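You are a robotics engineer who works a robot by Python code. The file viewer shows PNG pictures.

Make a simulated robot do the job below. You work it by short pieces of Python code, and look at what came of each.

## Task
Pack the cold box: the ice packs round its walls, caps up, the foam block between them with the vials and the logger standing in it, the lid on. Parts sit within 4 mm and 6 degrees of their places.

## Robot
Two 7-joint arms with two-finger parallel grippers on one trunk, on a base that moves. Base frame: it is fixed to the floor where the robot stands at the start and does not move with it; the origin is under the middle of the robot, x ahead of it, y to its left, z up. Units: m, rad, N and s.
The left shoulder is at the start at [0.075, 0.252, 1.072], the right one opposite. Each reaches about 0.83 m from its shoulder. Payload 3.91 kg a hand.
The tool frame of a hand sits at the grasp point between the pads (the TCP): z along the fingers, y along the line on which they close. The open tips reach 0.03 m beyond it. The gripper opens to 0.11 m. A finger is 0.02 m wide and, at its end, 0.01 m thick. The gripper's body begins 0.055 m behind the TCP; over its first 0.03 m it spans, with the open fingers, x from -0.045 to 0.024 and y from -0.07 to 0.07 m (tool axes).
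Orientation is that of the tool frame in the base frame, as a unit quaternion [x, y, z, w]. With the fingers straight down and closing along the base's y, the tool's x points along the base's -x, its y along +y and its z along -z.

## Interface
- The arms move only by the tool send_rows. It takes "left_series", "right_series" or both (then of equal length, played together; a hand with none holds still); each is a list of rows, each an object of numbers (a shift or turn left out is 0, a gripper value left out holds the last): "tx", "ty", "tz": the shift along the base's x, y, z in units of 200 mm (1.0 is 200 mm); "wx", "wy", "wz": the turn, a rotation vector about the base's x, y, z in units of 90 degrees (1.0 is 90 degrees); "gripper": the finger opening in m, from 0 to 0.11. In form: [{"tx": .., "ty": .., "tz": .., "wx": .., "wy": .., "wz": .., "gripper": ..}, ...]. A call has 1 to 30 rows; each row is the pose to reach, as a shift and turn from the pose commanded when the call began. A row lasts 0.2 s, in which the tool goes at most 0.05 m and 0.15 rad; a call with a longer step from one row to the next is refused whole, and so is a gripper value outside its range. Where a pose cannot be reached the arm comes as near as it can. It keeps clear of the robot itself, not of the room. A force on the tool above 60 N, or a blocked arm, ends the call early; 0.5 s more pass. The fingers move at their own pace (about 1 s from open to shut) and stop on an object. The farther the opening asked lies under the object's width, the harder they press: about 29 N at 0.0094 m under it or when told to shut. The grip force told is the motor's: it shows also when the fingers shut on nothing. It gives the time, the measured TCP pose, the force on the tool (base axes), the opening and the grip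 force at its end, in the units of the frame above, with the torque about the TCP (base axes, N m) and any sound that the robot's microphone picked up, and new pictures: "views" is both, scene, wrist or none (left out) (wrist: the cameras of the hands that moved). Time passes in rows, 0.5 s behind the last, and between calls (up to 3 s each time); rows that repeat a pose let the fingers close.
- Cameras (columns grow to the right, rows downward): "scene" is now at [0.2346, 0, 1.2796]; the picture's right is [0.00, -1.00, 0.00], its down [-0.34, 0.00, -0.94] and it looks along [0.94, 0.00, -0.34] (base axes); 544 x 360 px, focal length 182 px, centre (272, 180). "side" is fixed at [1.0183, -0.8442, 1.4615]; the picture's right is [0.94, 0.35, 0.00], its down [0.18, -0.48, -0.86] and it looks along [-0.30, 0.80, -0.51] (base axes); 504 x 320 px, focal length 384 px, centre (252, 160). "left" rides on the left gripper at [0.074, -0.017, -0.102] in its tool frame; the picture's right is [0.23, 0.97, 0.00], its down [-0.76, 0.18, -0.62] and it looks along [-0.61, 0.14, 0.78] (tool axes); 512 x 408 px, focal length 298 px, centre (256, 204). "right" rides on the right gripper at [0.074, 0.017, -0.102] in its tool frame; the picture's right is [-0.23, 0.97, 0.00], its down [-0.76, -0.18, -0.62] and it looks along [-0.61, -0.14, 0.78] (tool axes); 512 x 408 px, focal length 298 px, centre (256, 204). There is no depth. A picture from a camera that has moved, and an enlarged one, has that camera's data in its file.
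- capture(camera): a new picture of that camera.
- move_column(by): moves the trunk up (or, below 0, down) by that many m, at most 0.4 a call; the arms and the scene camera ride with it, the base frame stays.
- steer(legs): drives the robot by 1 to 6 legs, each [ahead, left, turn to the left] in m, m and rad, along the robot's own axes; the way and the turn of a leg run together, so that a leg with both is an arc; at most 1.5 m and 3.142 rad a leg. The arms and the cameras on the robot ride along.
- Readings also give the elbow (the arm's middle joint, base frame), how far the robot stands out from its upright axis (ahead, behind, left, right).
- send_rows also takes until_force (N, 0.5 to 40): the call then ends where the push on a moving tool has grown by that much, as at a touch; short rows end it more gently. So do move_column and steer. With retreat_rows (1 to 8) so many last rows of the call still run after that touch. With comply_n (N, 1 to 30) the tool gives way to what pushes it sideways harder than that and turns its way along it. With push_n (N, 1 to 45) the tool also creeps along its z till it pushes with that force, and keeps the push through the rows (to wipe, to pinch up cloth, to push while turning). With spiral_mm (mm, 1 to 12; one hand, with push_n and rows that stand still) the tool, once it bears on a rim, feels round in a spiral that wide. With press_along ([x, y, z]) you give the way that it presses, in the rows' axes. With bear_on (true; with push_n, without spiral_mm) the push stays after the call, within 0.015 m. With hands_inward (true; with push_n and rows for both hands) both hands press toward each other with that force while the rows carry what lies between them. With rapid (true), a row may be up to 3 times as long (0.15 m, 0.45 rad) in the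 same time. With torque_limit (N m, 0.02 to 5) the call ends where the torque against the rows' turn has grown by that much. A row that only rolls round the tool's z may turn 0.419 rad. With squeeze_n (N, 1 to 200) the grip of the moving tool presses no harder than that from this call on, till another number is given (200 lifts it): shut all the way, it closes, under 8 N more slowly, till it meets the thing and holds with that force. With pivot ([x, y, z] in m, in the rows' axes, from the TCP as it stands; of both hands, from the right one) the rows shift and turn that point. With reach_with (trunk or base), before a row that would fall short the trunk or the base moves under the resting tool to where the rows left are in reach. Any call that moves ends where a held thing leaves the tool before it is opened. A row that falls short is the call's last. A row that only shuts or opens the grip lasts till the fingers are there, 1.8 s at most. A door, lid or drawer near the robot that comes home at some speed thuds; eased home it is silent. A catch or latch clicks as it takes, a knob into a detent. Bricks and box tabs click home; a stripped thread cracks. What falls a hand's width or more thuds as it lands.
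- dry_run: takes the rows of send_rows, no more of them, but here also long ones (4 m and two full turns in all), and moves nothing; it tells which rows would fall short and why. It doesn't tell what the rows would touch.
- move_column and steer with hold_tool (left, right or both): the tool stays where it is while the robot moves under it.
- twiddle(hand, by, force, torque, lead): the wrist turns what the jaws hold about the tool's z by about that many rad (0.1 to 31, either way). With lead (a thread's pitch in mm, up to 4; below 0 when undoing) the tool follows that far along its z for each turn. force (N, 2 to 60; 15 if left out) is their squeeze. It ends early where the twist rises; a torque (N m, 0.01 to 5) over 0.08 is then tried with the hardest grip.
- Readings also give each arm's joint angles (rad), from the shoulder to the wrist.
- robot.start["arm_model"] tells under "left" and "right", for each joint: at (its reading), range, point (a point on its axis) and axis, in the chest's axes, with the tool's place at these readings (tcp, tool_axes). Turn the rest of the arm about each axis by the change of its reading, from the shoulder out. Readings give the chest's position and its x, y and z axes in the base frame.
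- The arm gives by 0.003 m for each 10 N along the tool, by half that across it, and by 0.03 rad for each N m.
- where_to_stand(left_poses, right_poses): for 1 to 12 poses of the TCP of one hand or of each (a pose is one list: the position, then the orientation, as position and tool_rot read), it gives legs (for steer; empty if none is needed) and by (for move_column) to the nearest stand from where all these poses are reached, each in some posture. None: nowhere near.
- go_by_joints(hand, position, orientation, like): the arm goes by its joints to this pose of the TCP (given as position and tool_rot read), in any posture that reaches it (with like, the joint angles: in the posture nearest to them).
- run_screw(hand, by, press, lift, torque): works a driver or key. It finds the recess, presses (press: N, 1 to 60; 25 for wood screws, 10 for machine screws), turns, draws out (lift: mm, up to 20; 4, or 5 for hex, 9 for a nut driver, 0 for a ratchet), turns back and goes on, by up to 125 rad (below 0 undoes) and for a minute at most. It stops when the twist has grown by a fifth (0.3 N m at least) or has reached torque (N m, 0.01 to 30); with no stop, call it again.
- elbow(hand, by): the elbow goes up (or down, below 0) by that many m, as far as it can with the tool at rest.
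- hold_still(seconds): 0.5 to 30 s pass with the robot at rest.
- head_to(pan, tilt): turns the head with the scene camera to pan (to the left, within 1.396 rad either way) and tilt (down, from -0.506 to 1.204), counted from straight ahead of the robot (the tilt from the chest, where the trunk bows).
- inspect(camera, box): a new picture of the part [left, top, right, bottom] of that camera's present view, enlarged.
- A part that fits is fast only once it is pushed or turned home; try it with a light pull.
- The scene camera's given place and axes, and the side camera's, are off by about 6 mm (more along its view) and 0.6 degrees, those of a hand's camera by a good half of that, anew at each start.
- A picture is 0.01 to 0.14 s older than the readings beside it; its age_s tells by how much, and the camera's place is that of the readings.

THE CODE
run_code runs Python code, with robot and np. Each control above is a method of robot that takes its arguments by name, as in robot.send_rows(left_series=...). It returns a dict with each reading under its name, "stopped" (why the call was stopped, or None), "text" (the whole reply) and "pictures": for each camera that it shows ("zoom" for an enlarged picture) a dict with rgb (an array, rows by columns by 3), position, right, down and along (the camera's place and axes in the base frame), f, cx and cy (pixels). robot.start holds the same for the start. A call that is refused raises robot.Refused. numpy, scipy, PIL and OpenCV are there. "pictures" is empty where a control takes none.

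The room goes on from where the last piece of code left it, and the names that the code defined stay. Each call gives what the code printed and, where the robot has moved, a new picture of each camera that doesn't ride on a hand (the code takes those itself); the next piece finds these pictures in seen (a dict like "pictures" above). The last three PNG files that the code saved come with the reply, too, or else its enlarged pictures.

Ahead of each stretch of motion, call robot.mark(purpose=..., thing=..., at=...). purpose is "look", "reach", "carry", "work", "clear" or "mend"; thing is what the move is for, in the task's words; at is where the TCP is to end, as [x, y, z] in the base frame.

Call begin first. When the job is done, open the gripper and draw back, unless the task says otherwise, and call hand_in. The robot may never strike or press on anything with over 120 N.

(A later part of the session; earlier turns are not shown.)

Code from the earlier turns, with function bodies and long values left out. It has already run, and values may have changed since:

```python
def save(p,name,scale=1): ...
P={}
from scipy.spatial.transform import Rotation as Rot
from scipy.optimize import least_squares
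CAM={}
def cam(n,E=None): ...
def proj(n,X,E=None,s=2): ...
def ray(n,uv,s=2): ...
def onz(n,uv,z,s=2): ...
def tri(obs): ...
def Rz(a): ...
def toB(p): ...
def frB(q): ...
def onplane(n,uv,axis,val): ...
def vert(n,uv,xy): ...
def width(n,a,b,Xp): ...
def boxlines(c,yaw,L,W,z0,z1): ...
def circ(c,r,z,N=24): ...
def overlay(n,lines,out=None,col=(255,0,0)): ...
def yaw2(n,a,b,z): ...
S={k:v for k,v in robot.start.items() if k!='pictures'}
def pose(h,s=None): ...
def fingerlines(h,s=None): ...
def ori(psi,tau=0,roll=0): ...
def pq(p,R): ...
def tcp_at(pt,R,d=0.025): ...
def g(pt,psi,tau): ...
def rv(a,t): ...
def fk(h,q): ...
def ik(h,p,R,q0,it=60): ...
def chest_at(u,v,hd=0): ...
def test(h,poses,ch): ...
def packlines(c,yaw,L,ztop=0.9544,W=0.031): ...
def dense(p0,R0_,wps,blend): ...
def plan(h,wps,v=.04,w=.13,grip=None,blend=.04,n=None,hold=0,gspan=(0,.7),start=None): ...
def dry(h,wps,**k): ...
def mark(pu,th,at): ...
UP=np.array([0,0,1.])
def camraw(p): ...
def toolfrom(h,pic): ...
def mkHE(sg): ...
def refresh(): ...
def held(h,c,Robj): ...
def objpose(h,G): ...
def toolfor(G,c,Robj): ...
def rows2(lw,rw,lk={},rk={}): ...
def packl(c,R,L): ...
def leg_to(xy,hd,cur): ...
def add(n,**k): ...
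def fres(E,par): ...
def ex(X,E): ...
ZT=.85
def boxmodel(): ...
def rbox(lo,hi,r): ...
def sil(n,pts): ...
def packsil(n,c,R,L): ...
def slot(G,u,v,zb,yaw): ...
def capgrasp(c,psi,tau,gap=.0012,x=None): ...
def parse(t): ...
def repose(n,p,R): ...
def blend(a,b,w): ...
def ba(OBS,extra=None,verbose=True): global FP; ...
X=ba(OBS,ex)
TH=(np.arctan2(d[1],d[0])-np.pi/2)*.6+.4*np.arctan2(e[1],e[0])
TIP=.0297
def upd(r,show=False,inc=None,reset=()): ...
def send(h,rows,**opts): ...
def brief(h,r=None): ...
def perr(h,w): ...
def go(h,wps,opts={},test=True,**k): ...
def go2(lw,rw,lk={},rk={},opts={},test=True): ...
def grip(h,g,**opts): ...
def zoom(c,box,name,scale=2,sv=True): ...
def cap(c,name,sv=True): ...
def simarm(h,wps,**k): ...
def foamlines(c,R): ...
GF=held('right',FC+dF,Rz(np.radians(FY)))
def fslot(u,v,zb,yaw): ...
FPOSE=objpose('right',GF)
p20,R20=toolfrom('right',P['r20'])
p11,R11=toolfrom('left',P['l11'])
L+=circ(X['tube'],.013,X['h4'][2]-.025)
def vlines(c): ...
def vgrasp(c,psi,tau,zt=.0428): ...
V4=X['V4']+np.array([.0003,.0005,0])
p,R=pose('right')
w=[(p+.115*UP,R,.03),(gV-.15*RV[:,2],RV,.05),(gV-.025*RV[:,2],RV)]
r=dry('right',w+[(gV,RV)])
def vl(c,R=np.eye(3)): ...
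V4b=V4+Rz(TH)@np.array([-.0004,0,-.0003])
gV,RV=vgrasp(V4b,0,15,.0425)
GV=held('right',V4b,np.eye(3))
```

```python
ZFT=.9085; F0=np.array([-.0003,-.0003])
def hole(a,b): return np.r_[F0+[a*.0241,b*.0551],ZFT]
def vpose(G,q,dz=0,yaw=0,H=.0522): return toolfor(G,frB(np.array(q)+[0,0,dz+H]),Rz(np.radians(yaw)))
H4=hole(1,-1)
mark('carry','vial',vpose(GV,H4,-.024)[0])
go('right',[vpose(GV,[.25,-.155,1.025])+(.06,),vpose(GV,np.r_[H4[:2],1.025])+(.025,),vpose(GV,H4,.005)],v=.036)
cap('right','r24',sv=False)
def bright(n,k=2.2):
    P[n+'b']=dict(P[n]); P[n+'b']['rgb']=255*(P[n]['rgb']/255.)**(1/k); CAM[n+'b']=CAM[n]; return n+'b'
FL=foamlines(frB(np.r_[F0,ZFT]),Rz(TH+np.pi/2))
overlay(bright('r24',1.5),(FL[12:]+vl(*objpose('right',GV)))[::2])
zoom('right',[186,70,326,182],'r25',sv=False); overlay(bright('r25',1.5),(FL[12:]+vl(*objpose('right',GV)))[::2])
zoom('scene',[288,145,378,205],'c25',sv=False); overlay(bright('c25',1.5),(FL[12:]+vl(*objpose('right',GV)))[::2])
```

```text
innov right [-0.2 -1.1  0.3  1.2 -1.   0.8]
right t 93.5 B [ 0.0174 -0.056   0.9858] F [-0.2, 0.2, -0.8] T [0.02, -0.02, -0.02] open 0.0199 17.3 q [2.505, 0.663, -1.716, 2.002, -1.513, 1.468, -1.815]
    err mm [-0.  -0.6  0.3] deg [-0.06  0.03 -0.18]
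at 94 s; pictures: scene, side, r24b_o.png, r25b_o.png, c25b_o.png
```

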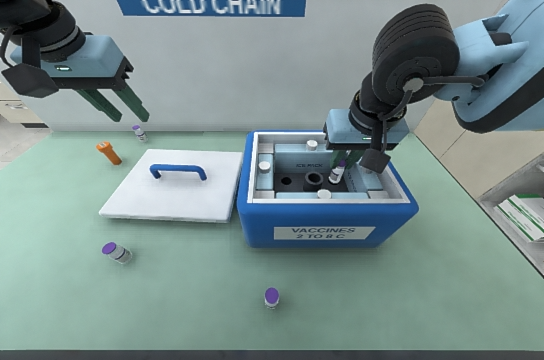

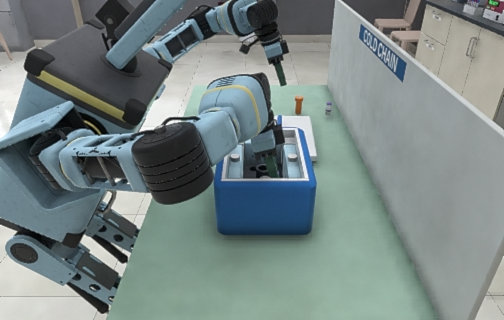

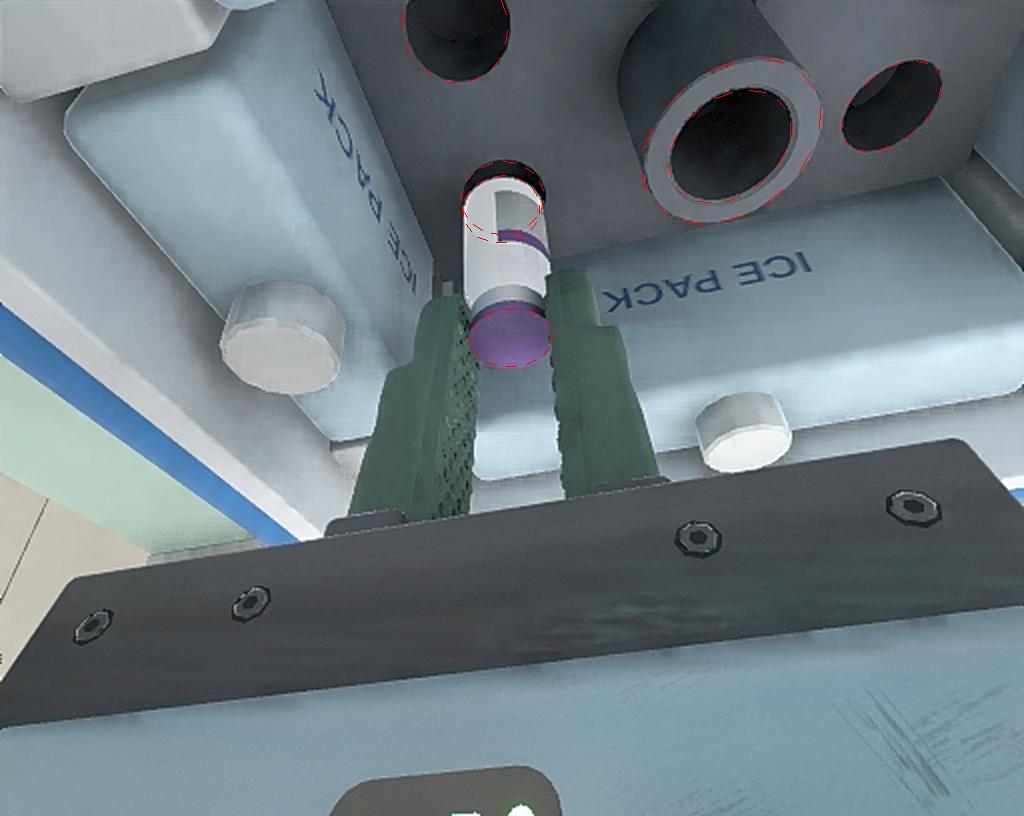

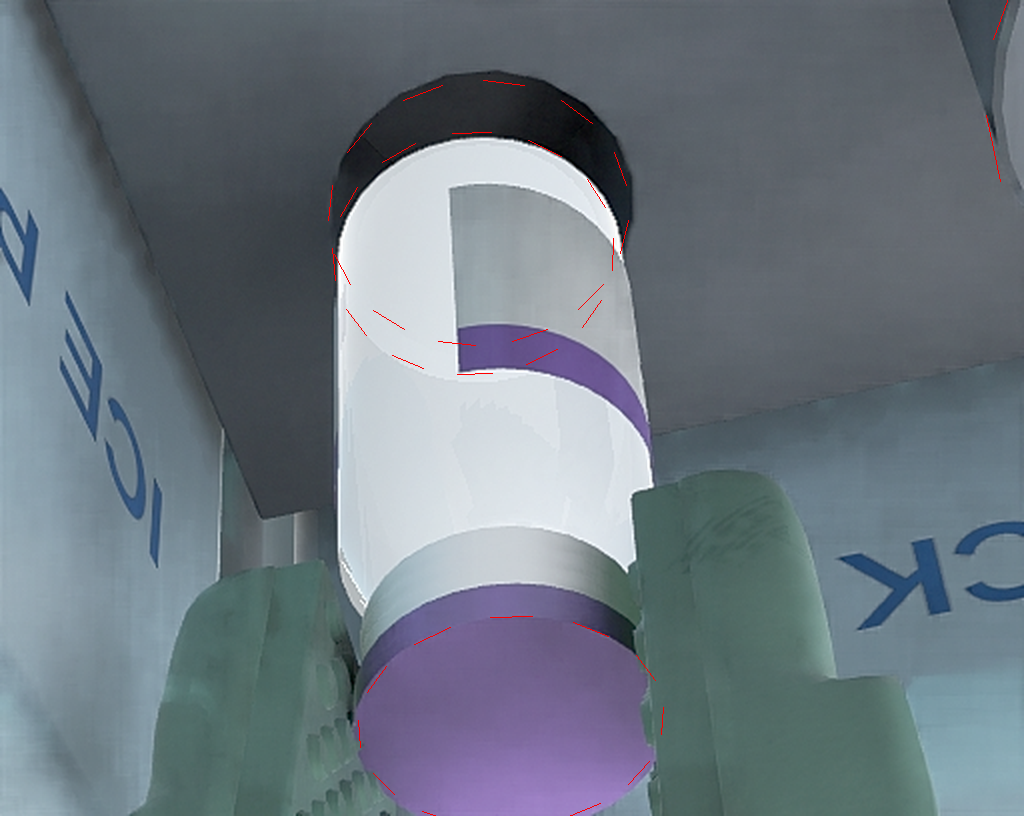

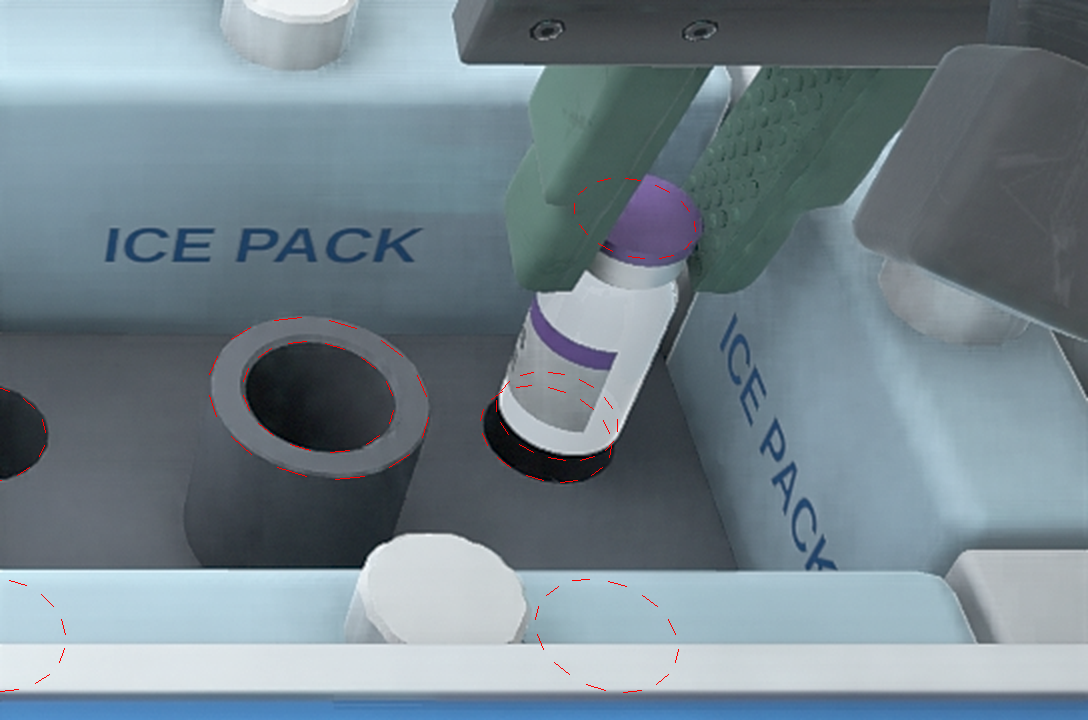

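```python
from scipy.ndimage import map_coordinates, gaussian_filter
def edges(n,c,R,r,sign,srch=8,N=72,minc=6,arc=None):
    "sign +1: brighter outside; -1: darker outside; 0 any. returns angles, measured pixel points (2x), normals"
    im=gaussian_filter(np.asarray(P[n]['rgb'],float),(.6,.6,0)); H_,W_=im.shape[:2]
    t=np.linspace(0,2*np.pi,N,endpoint=False); pts=lambda t:c+(np.c_[np.cos(t),np.sin(t),0*t]*r)@R.T
    uv=proj(n,pts(t)); tg=proj(n,pts(t+.01))-uv; nr=np.c_[tg[:,1],-tg[:,0]]; nr/=np.linalg.norm(nr,axis=1)[:,None]
    nr*=np.sign(np.sum(nr*(uv-proj(n,c)),1))[:,None]; s=np.arange(-srch,srch+.01,.25); out=[]
    for i in range(N):
        if arc is not None and not arc(nr[i]): continue
        q=(uv[i]+s[:,None]*nr[i])/2-.5
        if q.min()<1 or q[:,0].max()>W_-2 or q[:,1].max()>H_-2: continue
        v=np.array([map_coordinates(im[...,k],[q[:,1],q[:,0]],order=1) for k in range(3)]).T; d=v[12:]-v[:-12]
        g=np.linalg.norm(d,axis=1)/1.7 if sign==0 else sign*d.mean(1); j=np.argmax(g)
        if g[j]<minc or j in(0,len(g)-1): continue
        out.append((pts(t[i:i+1])[0],uv[i]+s[j+6]*nr[i],nr[i]))
    return out
def fitshift(obs,sig=.002):
    "obs: list of (picture name, edges list); fits one 3D shift of the model"
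    D=[(n,)+tuple(np.array([e[k] for e in E]) for k in range(3)) for n,E in obs if len(E)]
    def res(x): return np.concatenate([np.sum((proj(n,a+x).reshape(-1,2)-b)*c,1)/(.5*P[n]['f']/298+.3) for n,a,b,c in D]+[x/sig])
    s=least_squares(res,np.zeros(3),x_scale=.001,loss='cauchy',f_scale=1.); return s.x,np.median(np.abs(s.fun)),len(s.fun)
def foamfit(ns,skip=(),off=np.zeros(3)):
    x=off.copy()
    for it in range(2):
        obs=[]
        for n in ns:
            k=P[n]['f']/298; sr=(8 if it==0 else 4)*k
            for a in(-1,1):
                for b in(-1,1):
                    if (a,b) not in skip: obs.append((n,edges(n,frB(hole(a,b))+x,np.eye(3),.01245,1,sr)))
            obs.append((n,edges(n,frB(np.r_[F0,ZFT+.0368])+x,np.eye(3),.0130,1,sr)))
        d,m,N=fitshift(obs); x=x+d
    print('foam shift (box axes, mm)',np.round(Rz(-TH)@x*1000,2),round(m,2),N); return x
zoom('right',[180,0,340,127],'r26',sv=False); zoom('right',[310,0,480,135],'r27',sv=False)
foamfit(['r24']); xs=foamfit(['r26','r27'])
def fingerlines(h,s=None):
    p,R=pose(h); w=S[h+'_opening']/2+.0007; L=[]
    for sg in (-1,1):
        c=[p+R@np.array([x,sg*w,TIP]) for x in(-.0097,.0097)]
        L+=[(c[0],c[1])]+[(c[i]-k*R[:,2],c[i]-(k+.005)*R[:,2]) for i in range(2) for k in np.arange(0,.07,.01)]
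    L+=[(p+R@a,p+R@b) for a,b in boxlines([0,0],0,.048,.110,-.0573,-.0573)]
    return L
zoom('side',[225,125,309,178],'s25',sv=False); overlay(bright('s25',1.7),(FL[12:]+vl(*objpose('right',GV)))[::2]+fingerlines('right'))
```

```text
foam shift (box axes, mm) [ 0.05  0.51 -0.8 ] 0.54 233
foam shift (box axes, mm) [ 0.09  0.51 -0.86] 0.82 247
at 94 s; pictures: s25b_o.png
```

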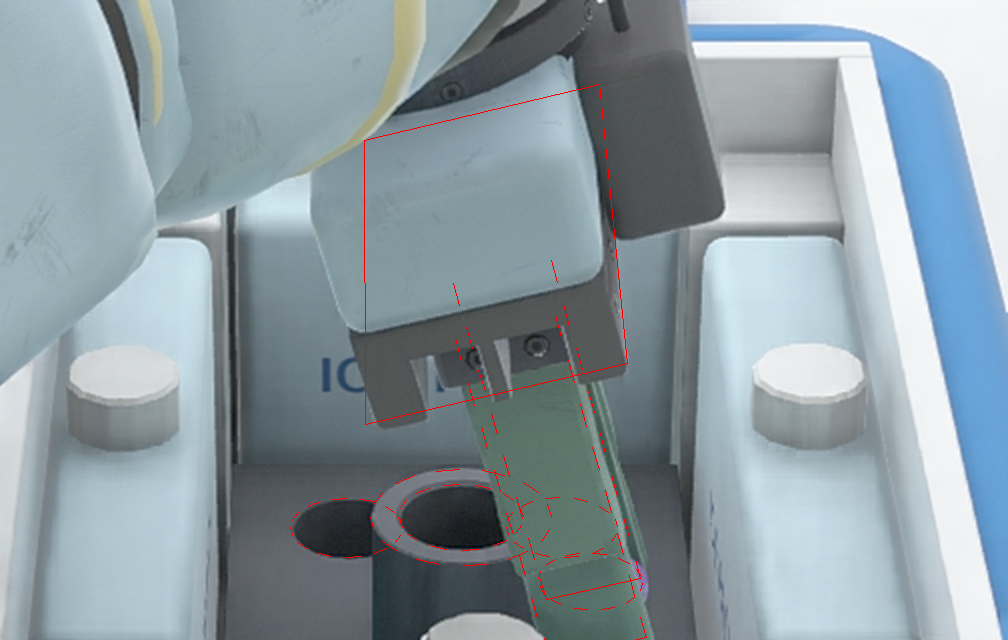

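```python
def basefit(n,h,G,H=.0522,r=.0115):
    c,R=objpose(h,G); b=c-H*R[:,2]; x=np.zeros(3); k=P[n]['f']/298
    for it in range(2):
        E=edges(n,b+x,R,r,0,(5 if it==0 else 3)*k,arc=lambda nr:nr[1]<-.15)
        d,m,N=fitshift([(n,[(e[0]-x,e[1],e[2]) for e in E])],sig=np.array([.003,.003,.00003])); x=d
    print('base shift (box axes, mm)',np.round(Rz(-TH)@x*1000,2),round(m,2),N); return x
xb=basefit('r25','right',GV)
def insert(h,G,q,corr,depth=.0245,yaw=0,H=.0522,f=4):
    a=vpose(G,q,.002,yaw,H); b=vpose(G,q,-depth,yaw,H); p,R=pose(h)
    print('side step mm',np.round(Rz(-TH)@(a[0]+corr-p)*1000,2))
    rows=[]
    w=Rot.from_matrix(a[1]@R.T).as_rotvec()/(np.pi/2)
    zs=[0,.003]+list(np.linspace(.003,depth+.002-.003,int(np.ceil((depth-.004)/.005))+1)[1:])+[depth+.002-.001,depth+.002]
    for z in zs: rows.append(dict(zip(['tx','ty','tz','wx','wy','wz'],map(float,np.r_[(a[0]+corr-z*UP-p)/.2,w]))))
    r=send(h,rows,until_force=f); perr(h,(b[0]+corr,b[1])); return r
assert np.linalg.norm(xb)<.0015
insert('right',GV,H4,xs-xb*.8)
zoom('right',[126,30,386,237],'r28',sv=False); save(P[bright('r28',1.5)],'r28.png',2)
zoom('scene',[288,145,378,205],'c28')
```

```text
base shift (box axes, mm) [0.53 0.33 0.  ] 0.17 35
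side step mm [-0.32  0.88 -4.12]
right t 96.1 B [ 0.016  -0.0552  0.9564] F [0.2, 0.0, -0.4] T [0.0, 0.01, 0.0] open 0.0199 17.2 q [2.452, 0.665, -1.742, 2.03, -1.58, 1.433, -1.784]
    stopped in row 9 (right hand): the force on the tool changed by as much as was asked; the commanded pose now lies on the row's line, as far along as the tool got
    err mm [-1.1 -0.   1.2] deg [-0.06 -0.02 -0.24]
at 96 s; pictures: scene, side, r28.png, c28.png
```

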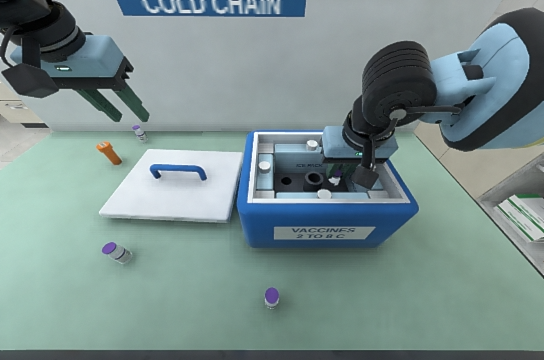

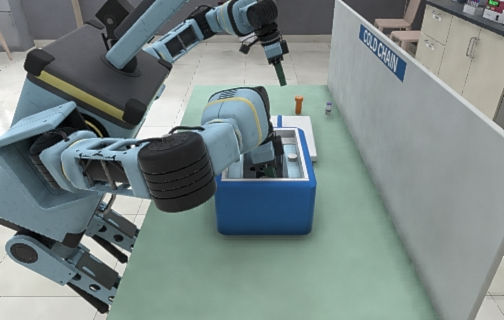

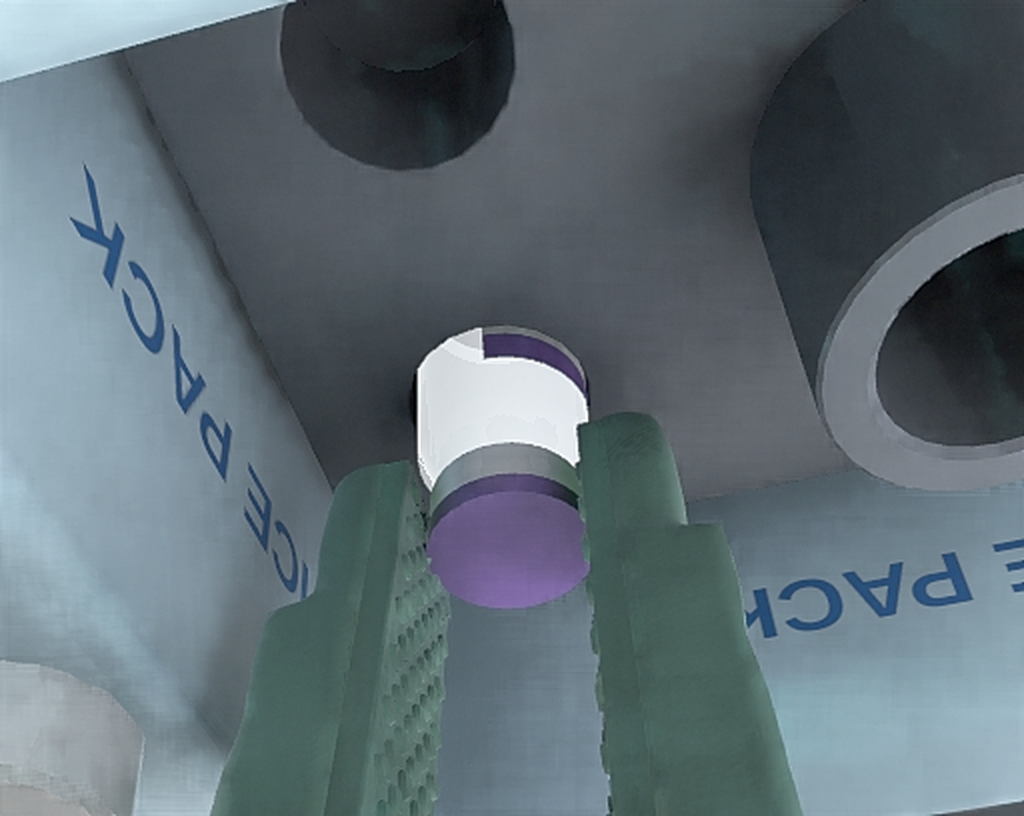

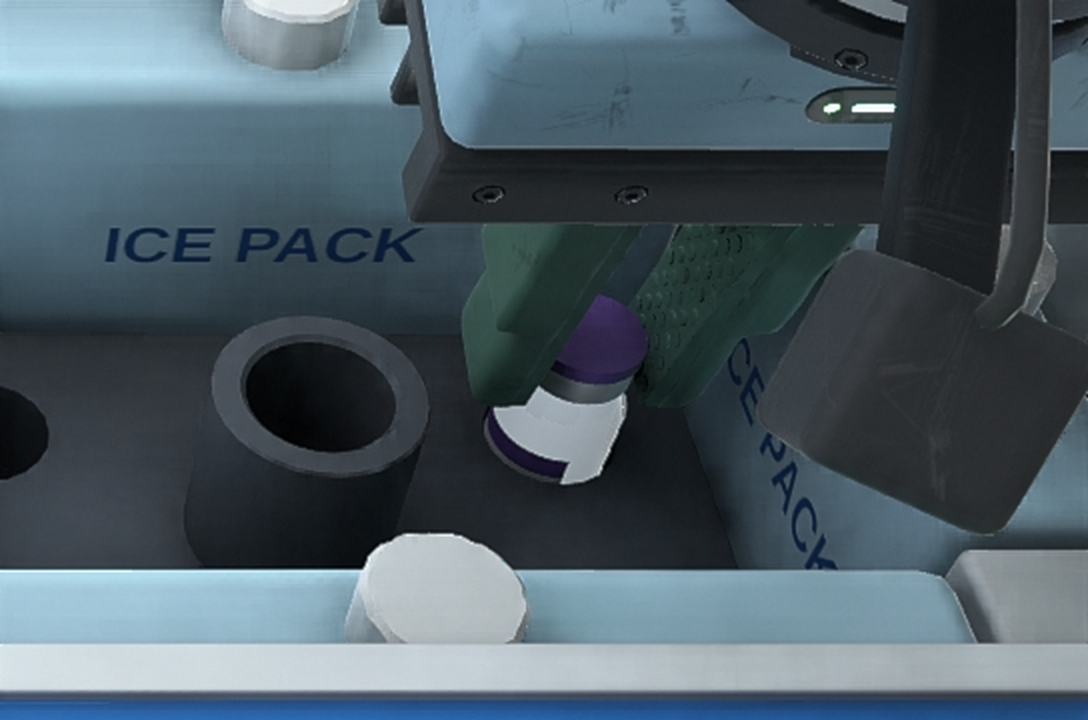

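```python
p,R=pose('right')
for psi,tau in [(0,0),(20,0),(45,0),(0,-6),(-45,0)]:
    g1,R1=vgrasp(X['V1'],psi,tau)
    w=[(p+.105*UP,R,.025),(np.r_[g1[:2],1.06],R1,.05),(g1,R1)]
    print(psi,tau); dry('right',w)
g1,R1=vgrasp(X['V1'],20,0); simarm('right',[(p+.105*UP,R,.025),(np.r_[g1[:2],1.06],R1,.05),(g1,R1)])
```

```text
0 0
dry right 14 rows: right hand would fall short: row 10, 11, 12, 13, 14 (row 10: the arm would meet the robot's body; short by 0.026 m and 0.017 rad; another posture of the arm reaches the last pose; with reach_with the robot looks for a place from which the rows are in reach)
20 0
dry right 14 rows: right hand would fall short: row 10, 11, 12, 13, 14 (row 10: the arm would meet the robot's body; short by 0.026 m and 0.035 rad; another posture of the arm reaches the last pose; with reach_with the robot looks for a place from which the rows are in reach)
45 0
dry right 14 rows: right hand would fall short: row 10, 11, 12, 13, 14 (row 10: the arm would meet the robot's body; short by 0.018 m and 0.035 rad; another posture of the arm reaches the last pose; with reach_with the robot looks for a place from which the rows are in reach)
0 -6
dry right 14 rows: right hand would fall short: row 10, 11, 12, 13, 14 (row 10: the arm would meet the robot's body; short by 0.01 m and 0.017 rad; another posture of the arm reaches the last pose; with reach_with the robot looks for a place from which the rows are in reach)
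-45 0
dry right 14 rows: right hand would fall short: row 10, 11, 12, 13, 14 (row 10: the arm would meet the robot's body; short by 0.006 m and 0.017 rad; another posture of the arm reaches the last pose; with reach_with the robot looks for a place from which the rows are in reach)
0 [ 0.016  -0.0552  0.9722] elbow [-0.1371 -0.3451  1.1652] cam [-0.0816 -0.0376  1.0515] [ 2.47  0.67 -1.72  2.02 -1.55  1.45 -1.8 ] 0.0
3 [-0.0098 -0.0382  1.0612] elbow [-0.1465 -0.3306  1.2091] cam [-0.1057 -0.0242  1.1433] [ 2.62  0.62 -1.61  1.96 -1.33  1.59 -1.84] 0.0
6 [-0.1088  0.0268  1.0606] elbow [-0.1326 -0.2832  1.2313] cam [-0.1957  0.0281  1.1533] [ 2.65  0.46 -1.52  2.09 -1.13  1.58 -1.7 ] 0.0
9 [-0.1998  0.0866  1.0355] elbow [-0.116  -0.21    1.2416] cam [-0.2757  0.0778  1.137 ] [ 2.65  0.23 -1.46  2.17 -1.02  1.47 -1.55] 0.0
12 [-0.2035  0.089   0.9348] elbow [-0.0921 -0.1892  1.1988] cam [-0.2789  0.0799  1.0366] [ 2.52  0.17 -1.67  2.28 -1.28  1.3  -1.44] 0.0
13 [-0.2035  0.089   0.9225] elbow [-0.0894 -0.1863  1.1927] cam [-0.2789  0.0799  1.0243] [ 2.5   0.16 -1.7   2.29 -1.32  1.28 -1.43] 0.0
at 96 s; pictures: scene, side
```

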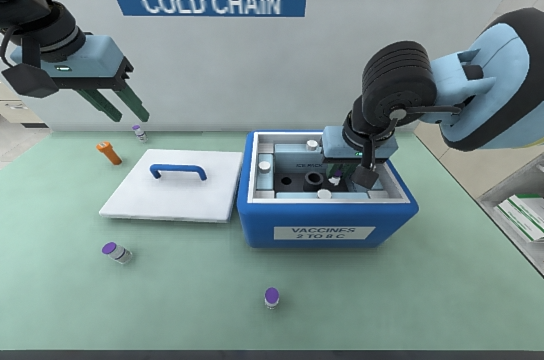

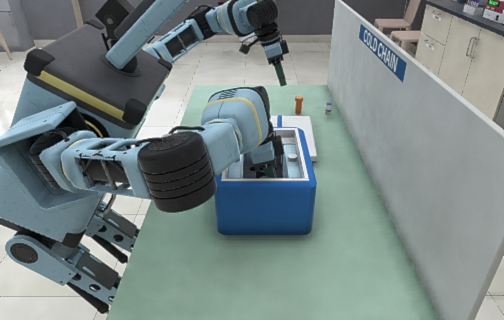

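```python
p,R=pose('right')
def wV1(psi,tau):
    g1,R1=vgrasp(X['V1'],psi,tau)
    return [(p+.1*UP,R,.025),(g1-.135*R1[:,2],R1,.04),(g1,R1)]
for psi,tau in [(0,-10),(0,-14),(-30,-8),(-30,-12),(-60,-6)]:
    print(psi,tau); dry('right',wV1(psi,tau))
for psi,tau in [(0,0),(0,-8),(-30,0)]:
    g2,R2=vgrasp(X['V2'],psi,tau); print(psi,tau); dry('left',[(g2-.1*R2[:,2],R2),(g2,R2)])
for psi,tau in [(0,15),(15,15),(10,18)]:
    g2,R2=vgrasp(X['V3'],psi,tau); print(psi,tau); dry('left',[(g2-.08*R2[:,2],R2),(g2,R2)])
```

```text
0 -10
dry right 14 rows: right hand would fall short: row 11, 12, 13, 14 (row 11: the arm would meet the robot's body; short by 0.03 m and 0.0 rad; another posture of the arm reaches the last pose; with reach_with the robot looks for a place from which the rows are in reach)
0 -14
dry right 14 rows: every row is in reach
-30 -8
dry right 14 rows: right hand would fall short: row 11, 12, 13, 14 (row 11: the arm would meet the robot's body; short by 0.022 m and 0.0 rad; another posture of the arm reaches the last pose; with reach_with the robot looks for a place from which the rows are in reach)
-30 -12
dry right 14 rows: every row is in reach
-60 -6
dry right 16 rows: every row is in reach
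0 0
dry left 10 rows: every row is in reach
0 -8
dry left 9 rows: every row is in reach
-30 0
dry left 10 rows: every row is in reach
0 15
dry left 10 rows: every row is in reach
15 15
dry left 10 rows: every row is in reach
10 18
dry left 10 rows: every row is in reach
at 96 s; pictures: scene, side
```

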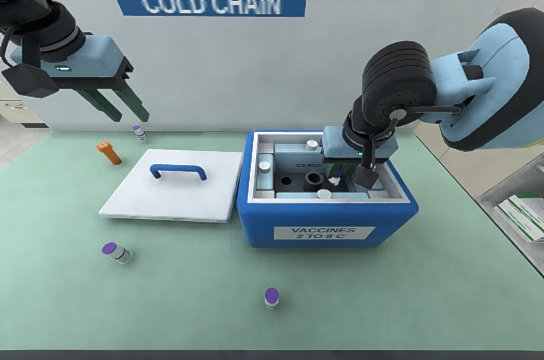

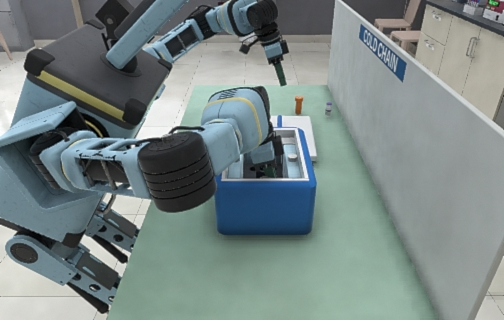

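```python
H1=hole(-1,-1); ok=None
for psi,tau in [(-70,0),(-85,0),(-60,-6)]:
    g1,R1=vgrasp(X['V1'],psi,tau,.0425); Gp=(R1.T@(X['V1']-g1),R1.T)
    w=[(p+.1*UP,R,.025),(frB([-.18,.08,1.055]),R1,.04),(g1+.06*UP,R1,.02),(g1+.025*UP,R1)]
    back=[vpose(Gp,[-.18,.08,1.018],0,5)+(.045,),vpose(Gp,np.r_[H1[:2],1.018],0,-psi)+(.025,),vpose(Gp,H1,-.024,-psi)]
    r=dry('right',w[:-1]+[(g1,R1,.001)]+back)
    if r['text'].startswith('every'): ok=(psi,tau); break
print(ok); assert ok
mark('clear','vial',w[0][0])
grip('right',.027)
mark('reach','vial',g1)
go('right',w,grip=.04,gspan=(.45,.8))
zoom('right',[166,40,346,183],'r29',sv=False); overlay('r29',vl(X['V1'])[::2])
```

```text
dry right 32 rows: right hand would fall short: row 19 (row 19: the arm would meet the robot's body; short by 0.004 m and 0.017 rad; another posture of the arm reaches the last pose; with reach_with the robot looks for a place from which the rows are in reach)
dry right 36 rows: right hand would fall short: row 18 (row 18: the arm would meet the robot's body; short by 0.01 m and 0.017 rad; another posture of the arm reaches the last pose; with reach_with the robot looks for a place from which the rows are in reach)
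dry right 30 rows: every row is in reach
(-60, -6)
right t 96.6 B [ 0.016  -0.0552  0.9564] F [0.5, -0.9, -0.2] T [-0.01, 0.0, 0.01] open 0.0268 0.0 q [2.452, 0.665, -1.742, 2.03, -1.58, 1.433, -1.784]
    right_mean force: [-0.29, 0.38, 0.49]
    innov right [-1.   0.4 -0.1 -2.   0.2 -0.4]
right t 100.0 B [-0.2031  0.0875  0.947 ] F [0.3, 0.2, 0.0] T [0.01, 0.01, 0.01] open 0.0404 0.0 q [2.538, 0.244, -1.656, 2.302, -1.248, 1.218, -0.099]
    err mm [-0.8  0.5 -0.1] deg [ 0.1  -0.26 -0.06]
at 100 s; pictures: scene, side, r29_o.png
```

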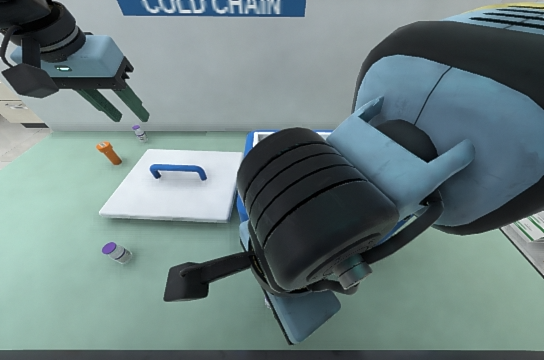

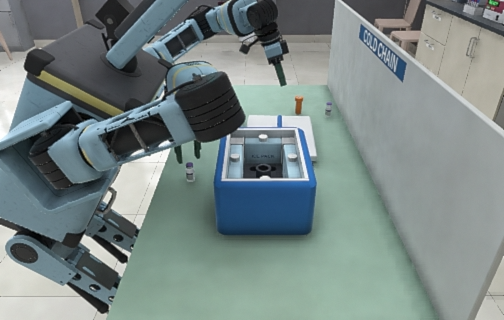

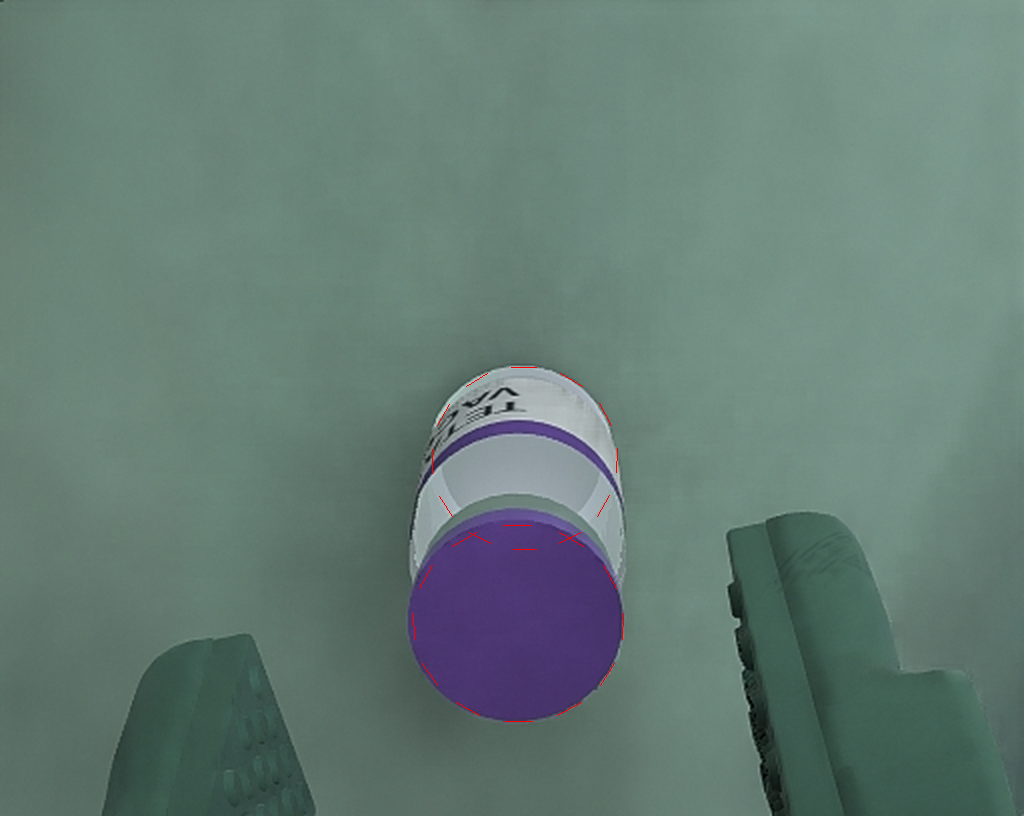

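```python
go('right',[(g1,R1)],v=.012)
grip('right',0.,squeeze_n=20); assert .018<S['right_opening']<.0215
GV=held('right',X['V1'],np.eye(3)); print(GV[0]); GV[0][1]=0
mark('carry','vial',vpose(GV,H1,-.024,60)[0])
go('right',[vpose(GV,[-.175,.075,1.02],0,5)+(.045,),vpose(GV,np.r_[H1[:2],1.02],0,60)+(.025,),vpose(GV,H1,.005,60)],v=.036)
cap('right','r30',sv=False); overlay(bright('r30',1.5),(FL[12:]+vl(*objpose('right',GV)))[::2])
zoom('right',[186,90,326,202],'r31',sv=False); overlay(bright('r31',1.5),(FL[12:]+vl(*objpose('right',GV)))[::2])
xs=foamfit(['r30'],skip=[(1,-1)]); xb=basefit('r31','right',GV)
zoom('scene',[288,145,378,205],'c31',sv=False); overlay(bright('c31',1.5),(FL[12:]+vl(*objpose('right',GV)))[::2])
```

```text
innov right [ 2.3  0.3 -0.4  1.5 -0.5 -0.2]
right t 101.2 B [-0.2015  0.0867  0.922 ] F [0.6, -0.7, -0.3] T [0.01, 0.01, 0.03] open 0.0404 0.0 q [2.492, 0.237, -1.714, 2.311, -1.323, 1.189, -0.096]
    err mm [ 0.9 -0.3 -0.2] deg [0.04 0.03 0.2 ]
right t 102.4 B [-0.2015  0.0867  0.922 ] F [-0.4, 0.1, -0.1] T [-0.01, 0.0, -0.02] open 0.02 18.0 q [2.491, 0.239, -1.714, 2.313, -1.325, 1.189, -0.096]
    right_mean force: [0.31, 0.3, -0.02]
[ 0.0009 -0.0006  0.0199]
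    innov right [ 1.5 -0.4  0.3  1.3  0.4 -0.1]
right t 106.2 B [-0.0206 -0.0557  0.9855] F [0.6, -0.2, -0.6] T [0.0, -0.03, 0.01] open 0.02 18.5 q [2.361, 0.637, -1.557, 1.881, -1.239, 1.693, -1.883]
    err mm [ 0.7 -0.3  0.1] deg [-0.09 -0.01  0.  ]
foam shift (box axes, mm) [-0.57  1.07 -0.54] 0.33 257
base shift (box axes, mm) [-1.01 -1.11  0.  ] 0.16 35
at 106 s; pictures: scene, side, r30b_o.png, r31b_o.png, c31b_o.png
```

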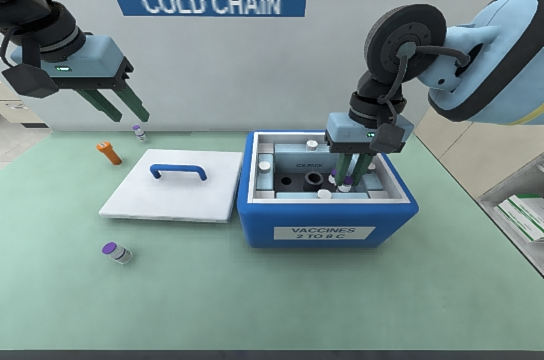

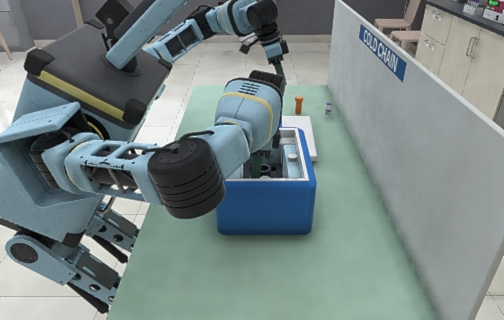

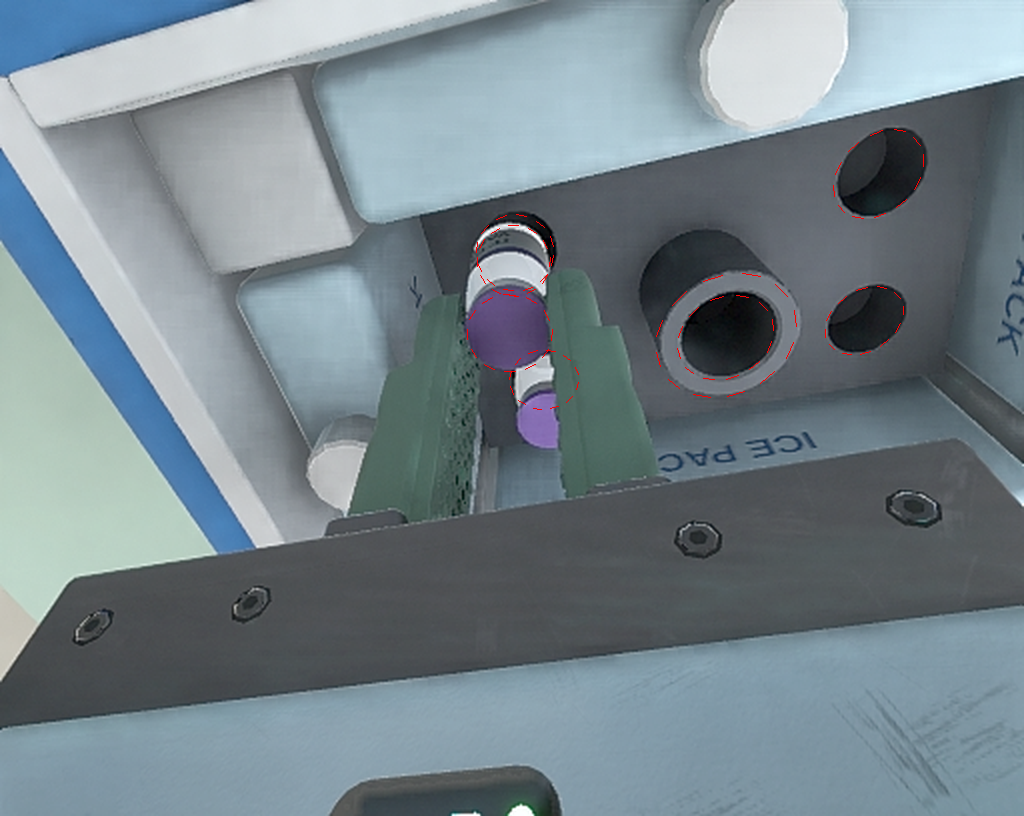

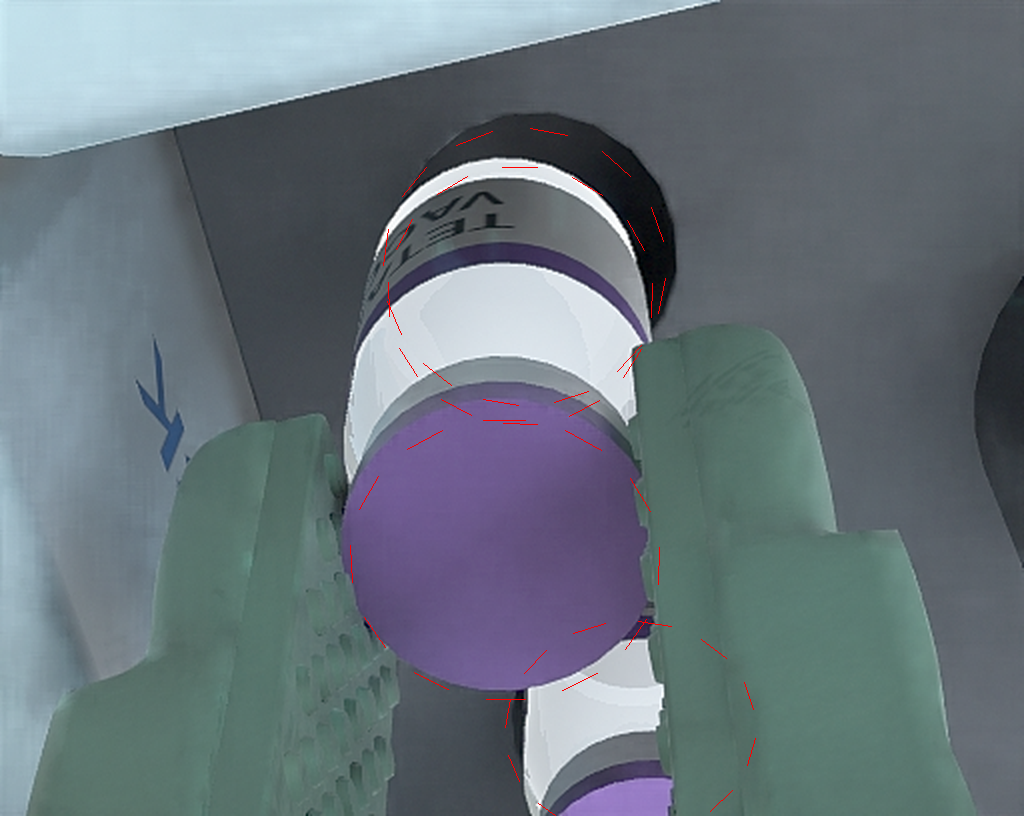

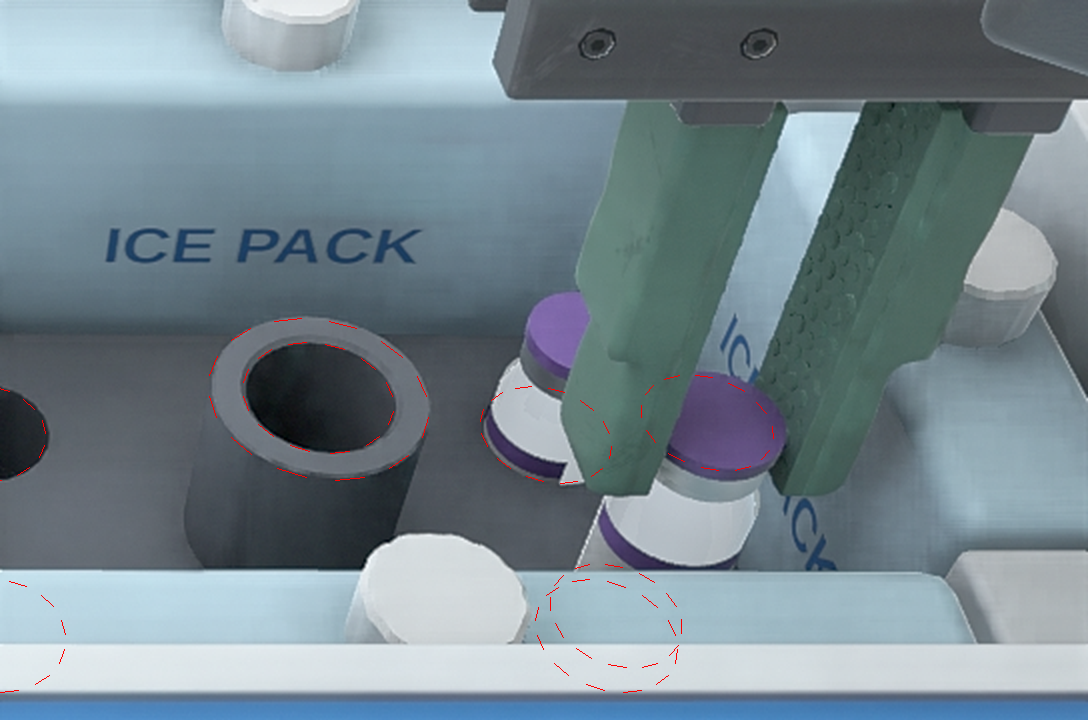

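```python
insert('right',GV,H1,xs-xb,depth=.024,yaw=60)
zoom('right',[126,30,386,237],'r32',sv=False); save(P[bright('r32',1.5)],'r32.png',2)
```

```text
side step mm [-0.3   2.52 -3.64]
    innov right [0.  0.4 1.6 0.4 0.5 0.9]
right t 108.1 B [-0.0208 -0.0531  0.9564] F [-0.4, -0.1, 2.4] T [-0.01, 0.0, 0.02] open 0.02 18.2 q [2.325, 0.635, -1.595, 1.902, -1.286, 1.641, -1.874]
    err mm [0.2 0.2 0.6] deg [-0.04 -0.02 -0.  ]
at 108 s; pictures: scene, side, r32.png
```

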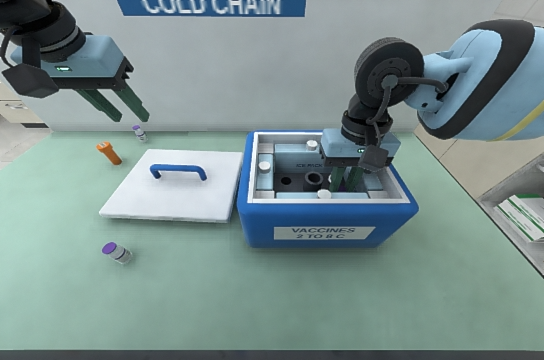

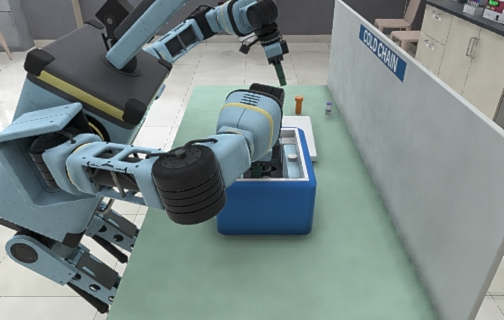

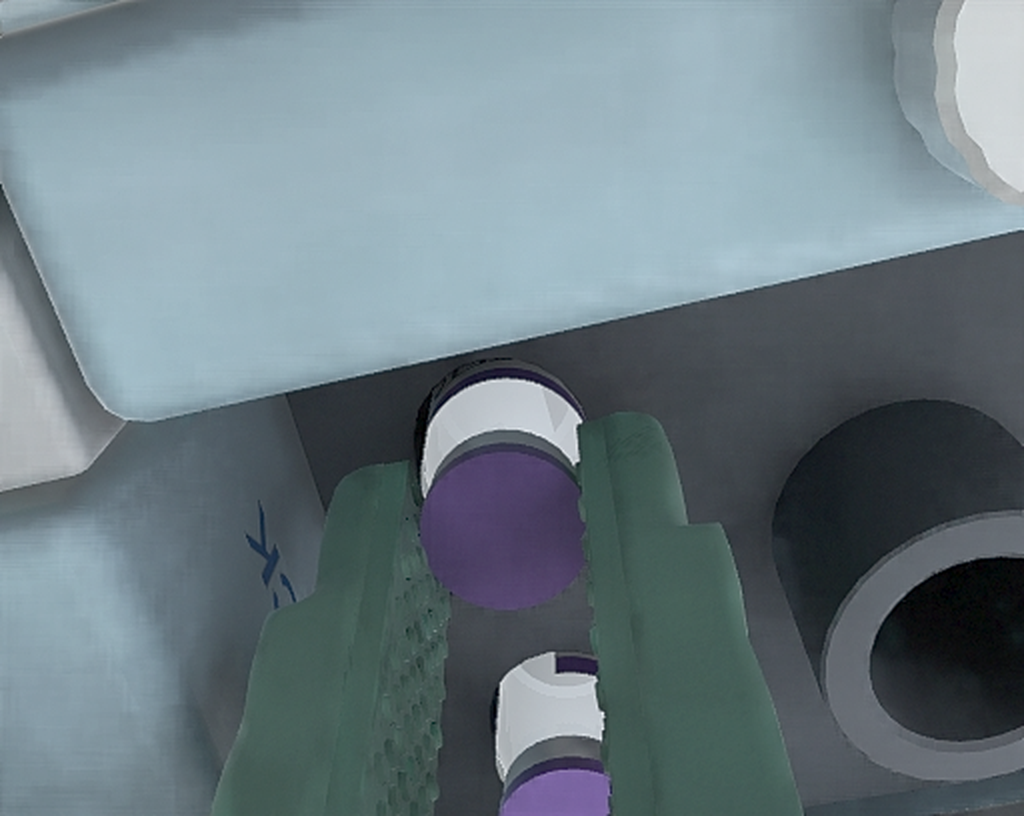

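```python
p,R=pose('right'); parkR=(frB([-.13,-.33,1.06]),ori(0,0))
g3,R3=vgrasp(X['V3'],0,15,.0425)
mark('clear','vial',parkR[0])
grip('right',.027)
mark('reach','vial',g3)
go2([(g3-.10*R3[:,2],R3,.05),(g3-.025*R3[:,2],R3)],[(p+.11*UP,R,.03),parkR],lk=dict(grip=.04))
zoom('left',[166,60,346,203],'l33',sv=False); overlay('l33',vl(X['V3'])[::2])
zoom('scene',[262,150,382,230],'c33')
```

```text
right t 108.7 B [-0.0208 -0.0531  0.9564] F [0.8, 1.1, 0.3] T [-0.01, -0.02, -0.01] open 0.0266 0.1 q [2.323, 0.635, -1.597, 1.904, -1.288, 1.639, -1.874]
    right_mean force: [0.14, -0.02, 0.83]
    innov left [-0.3  0.3 -0.7  1.6 -1.4  0.1]
    innov right [-1.   0.8 -1.3  0.6  0.6 -1.2]
left t 111.6 B [0.2445 0.5203 0.9456] F [-1.0, -0.1, 0.0] T [0.03, -0.01, -0.02] open 0.0395 0.1 q [2.276, 0.634, -1.742, 0.714, 1.691, -1.351, 0.084]
    err mm [ 0.2 -0.3 -0.2] deg [-0.01 -0.09  0.11]
right t 111.6 B [-0.1301 -0.3295  1.0593] F [0.2, -0.7, 0.1] T [0.03, 0.0, 0.03] open 0.0266 0.0 q [2.81, 1.478, -1.686, 2.129, -1.192, 2.007, -2.417]
    err mm [-0.1  0.5 -0.7] deg [ 0.05 -0.03  0.14]
at 112 s; pictures: scene, side, l33_o.png, c33.png
```

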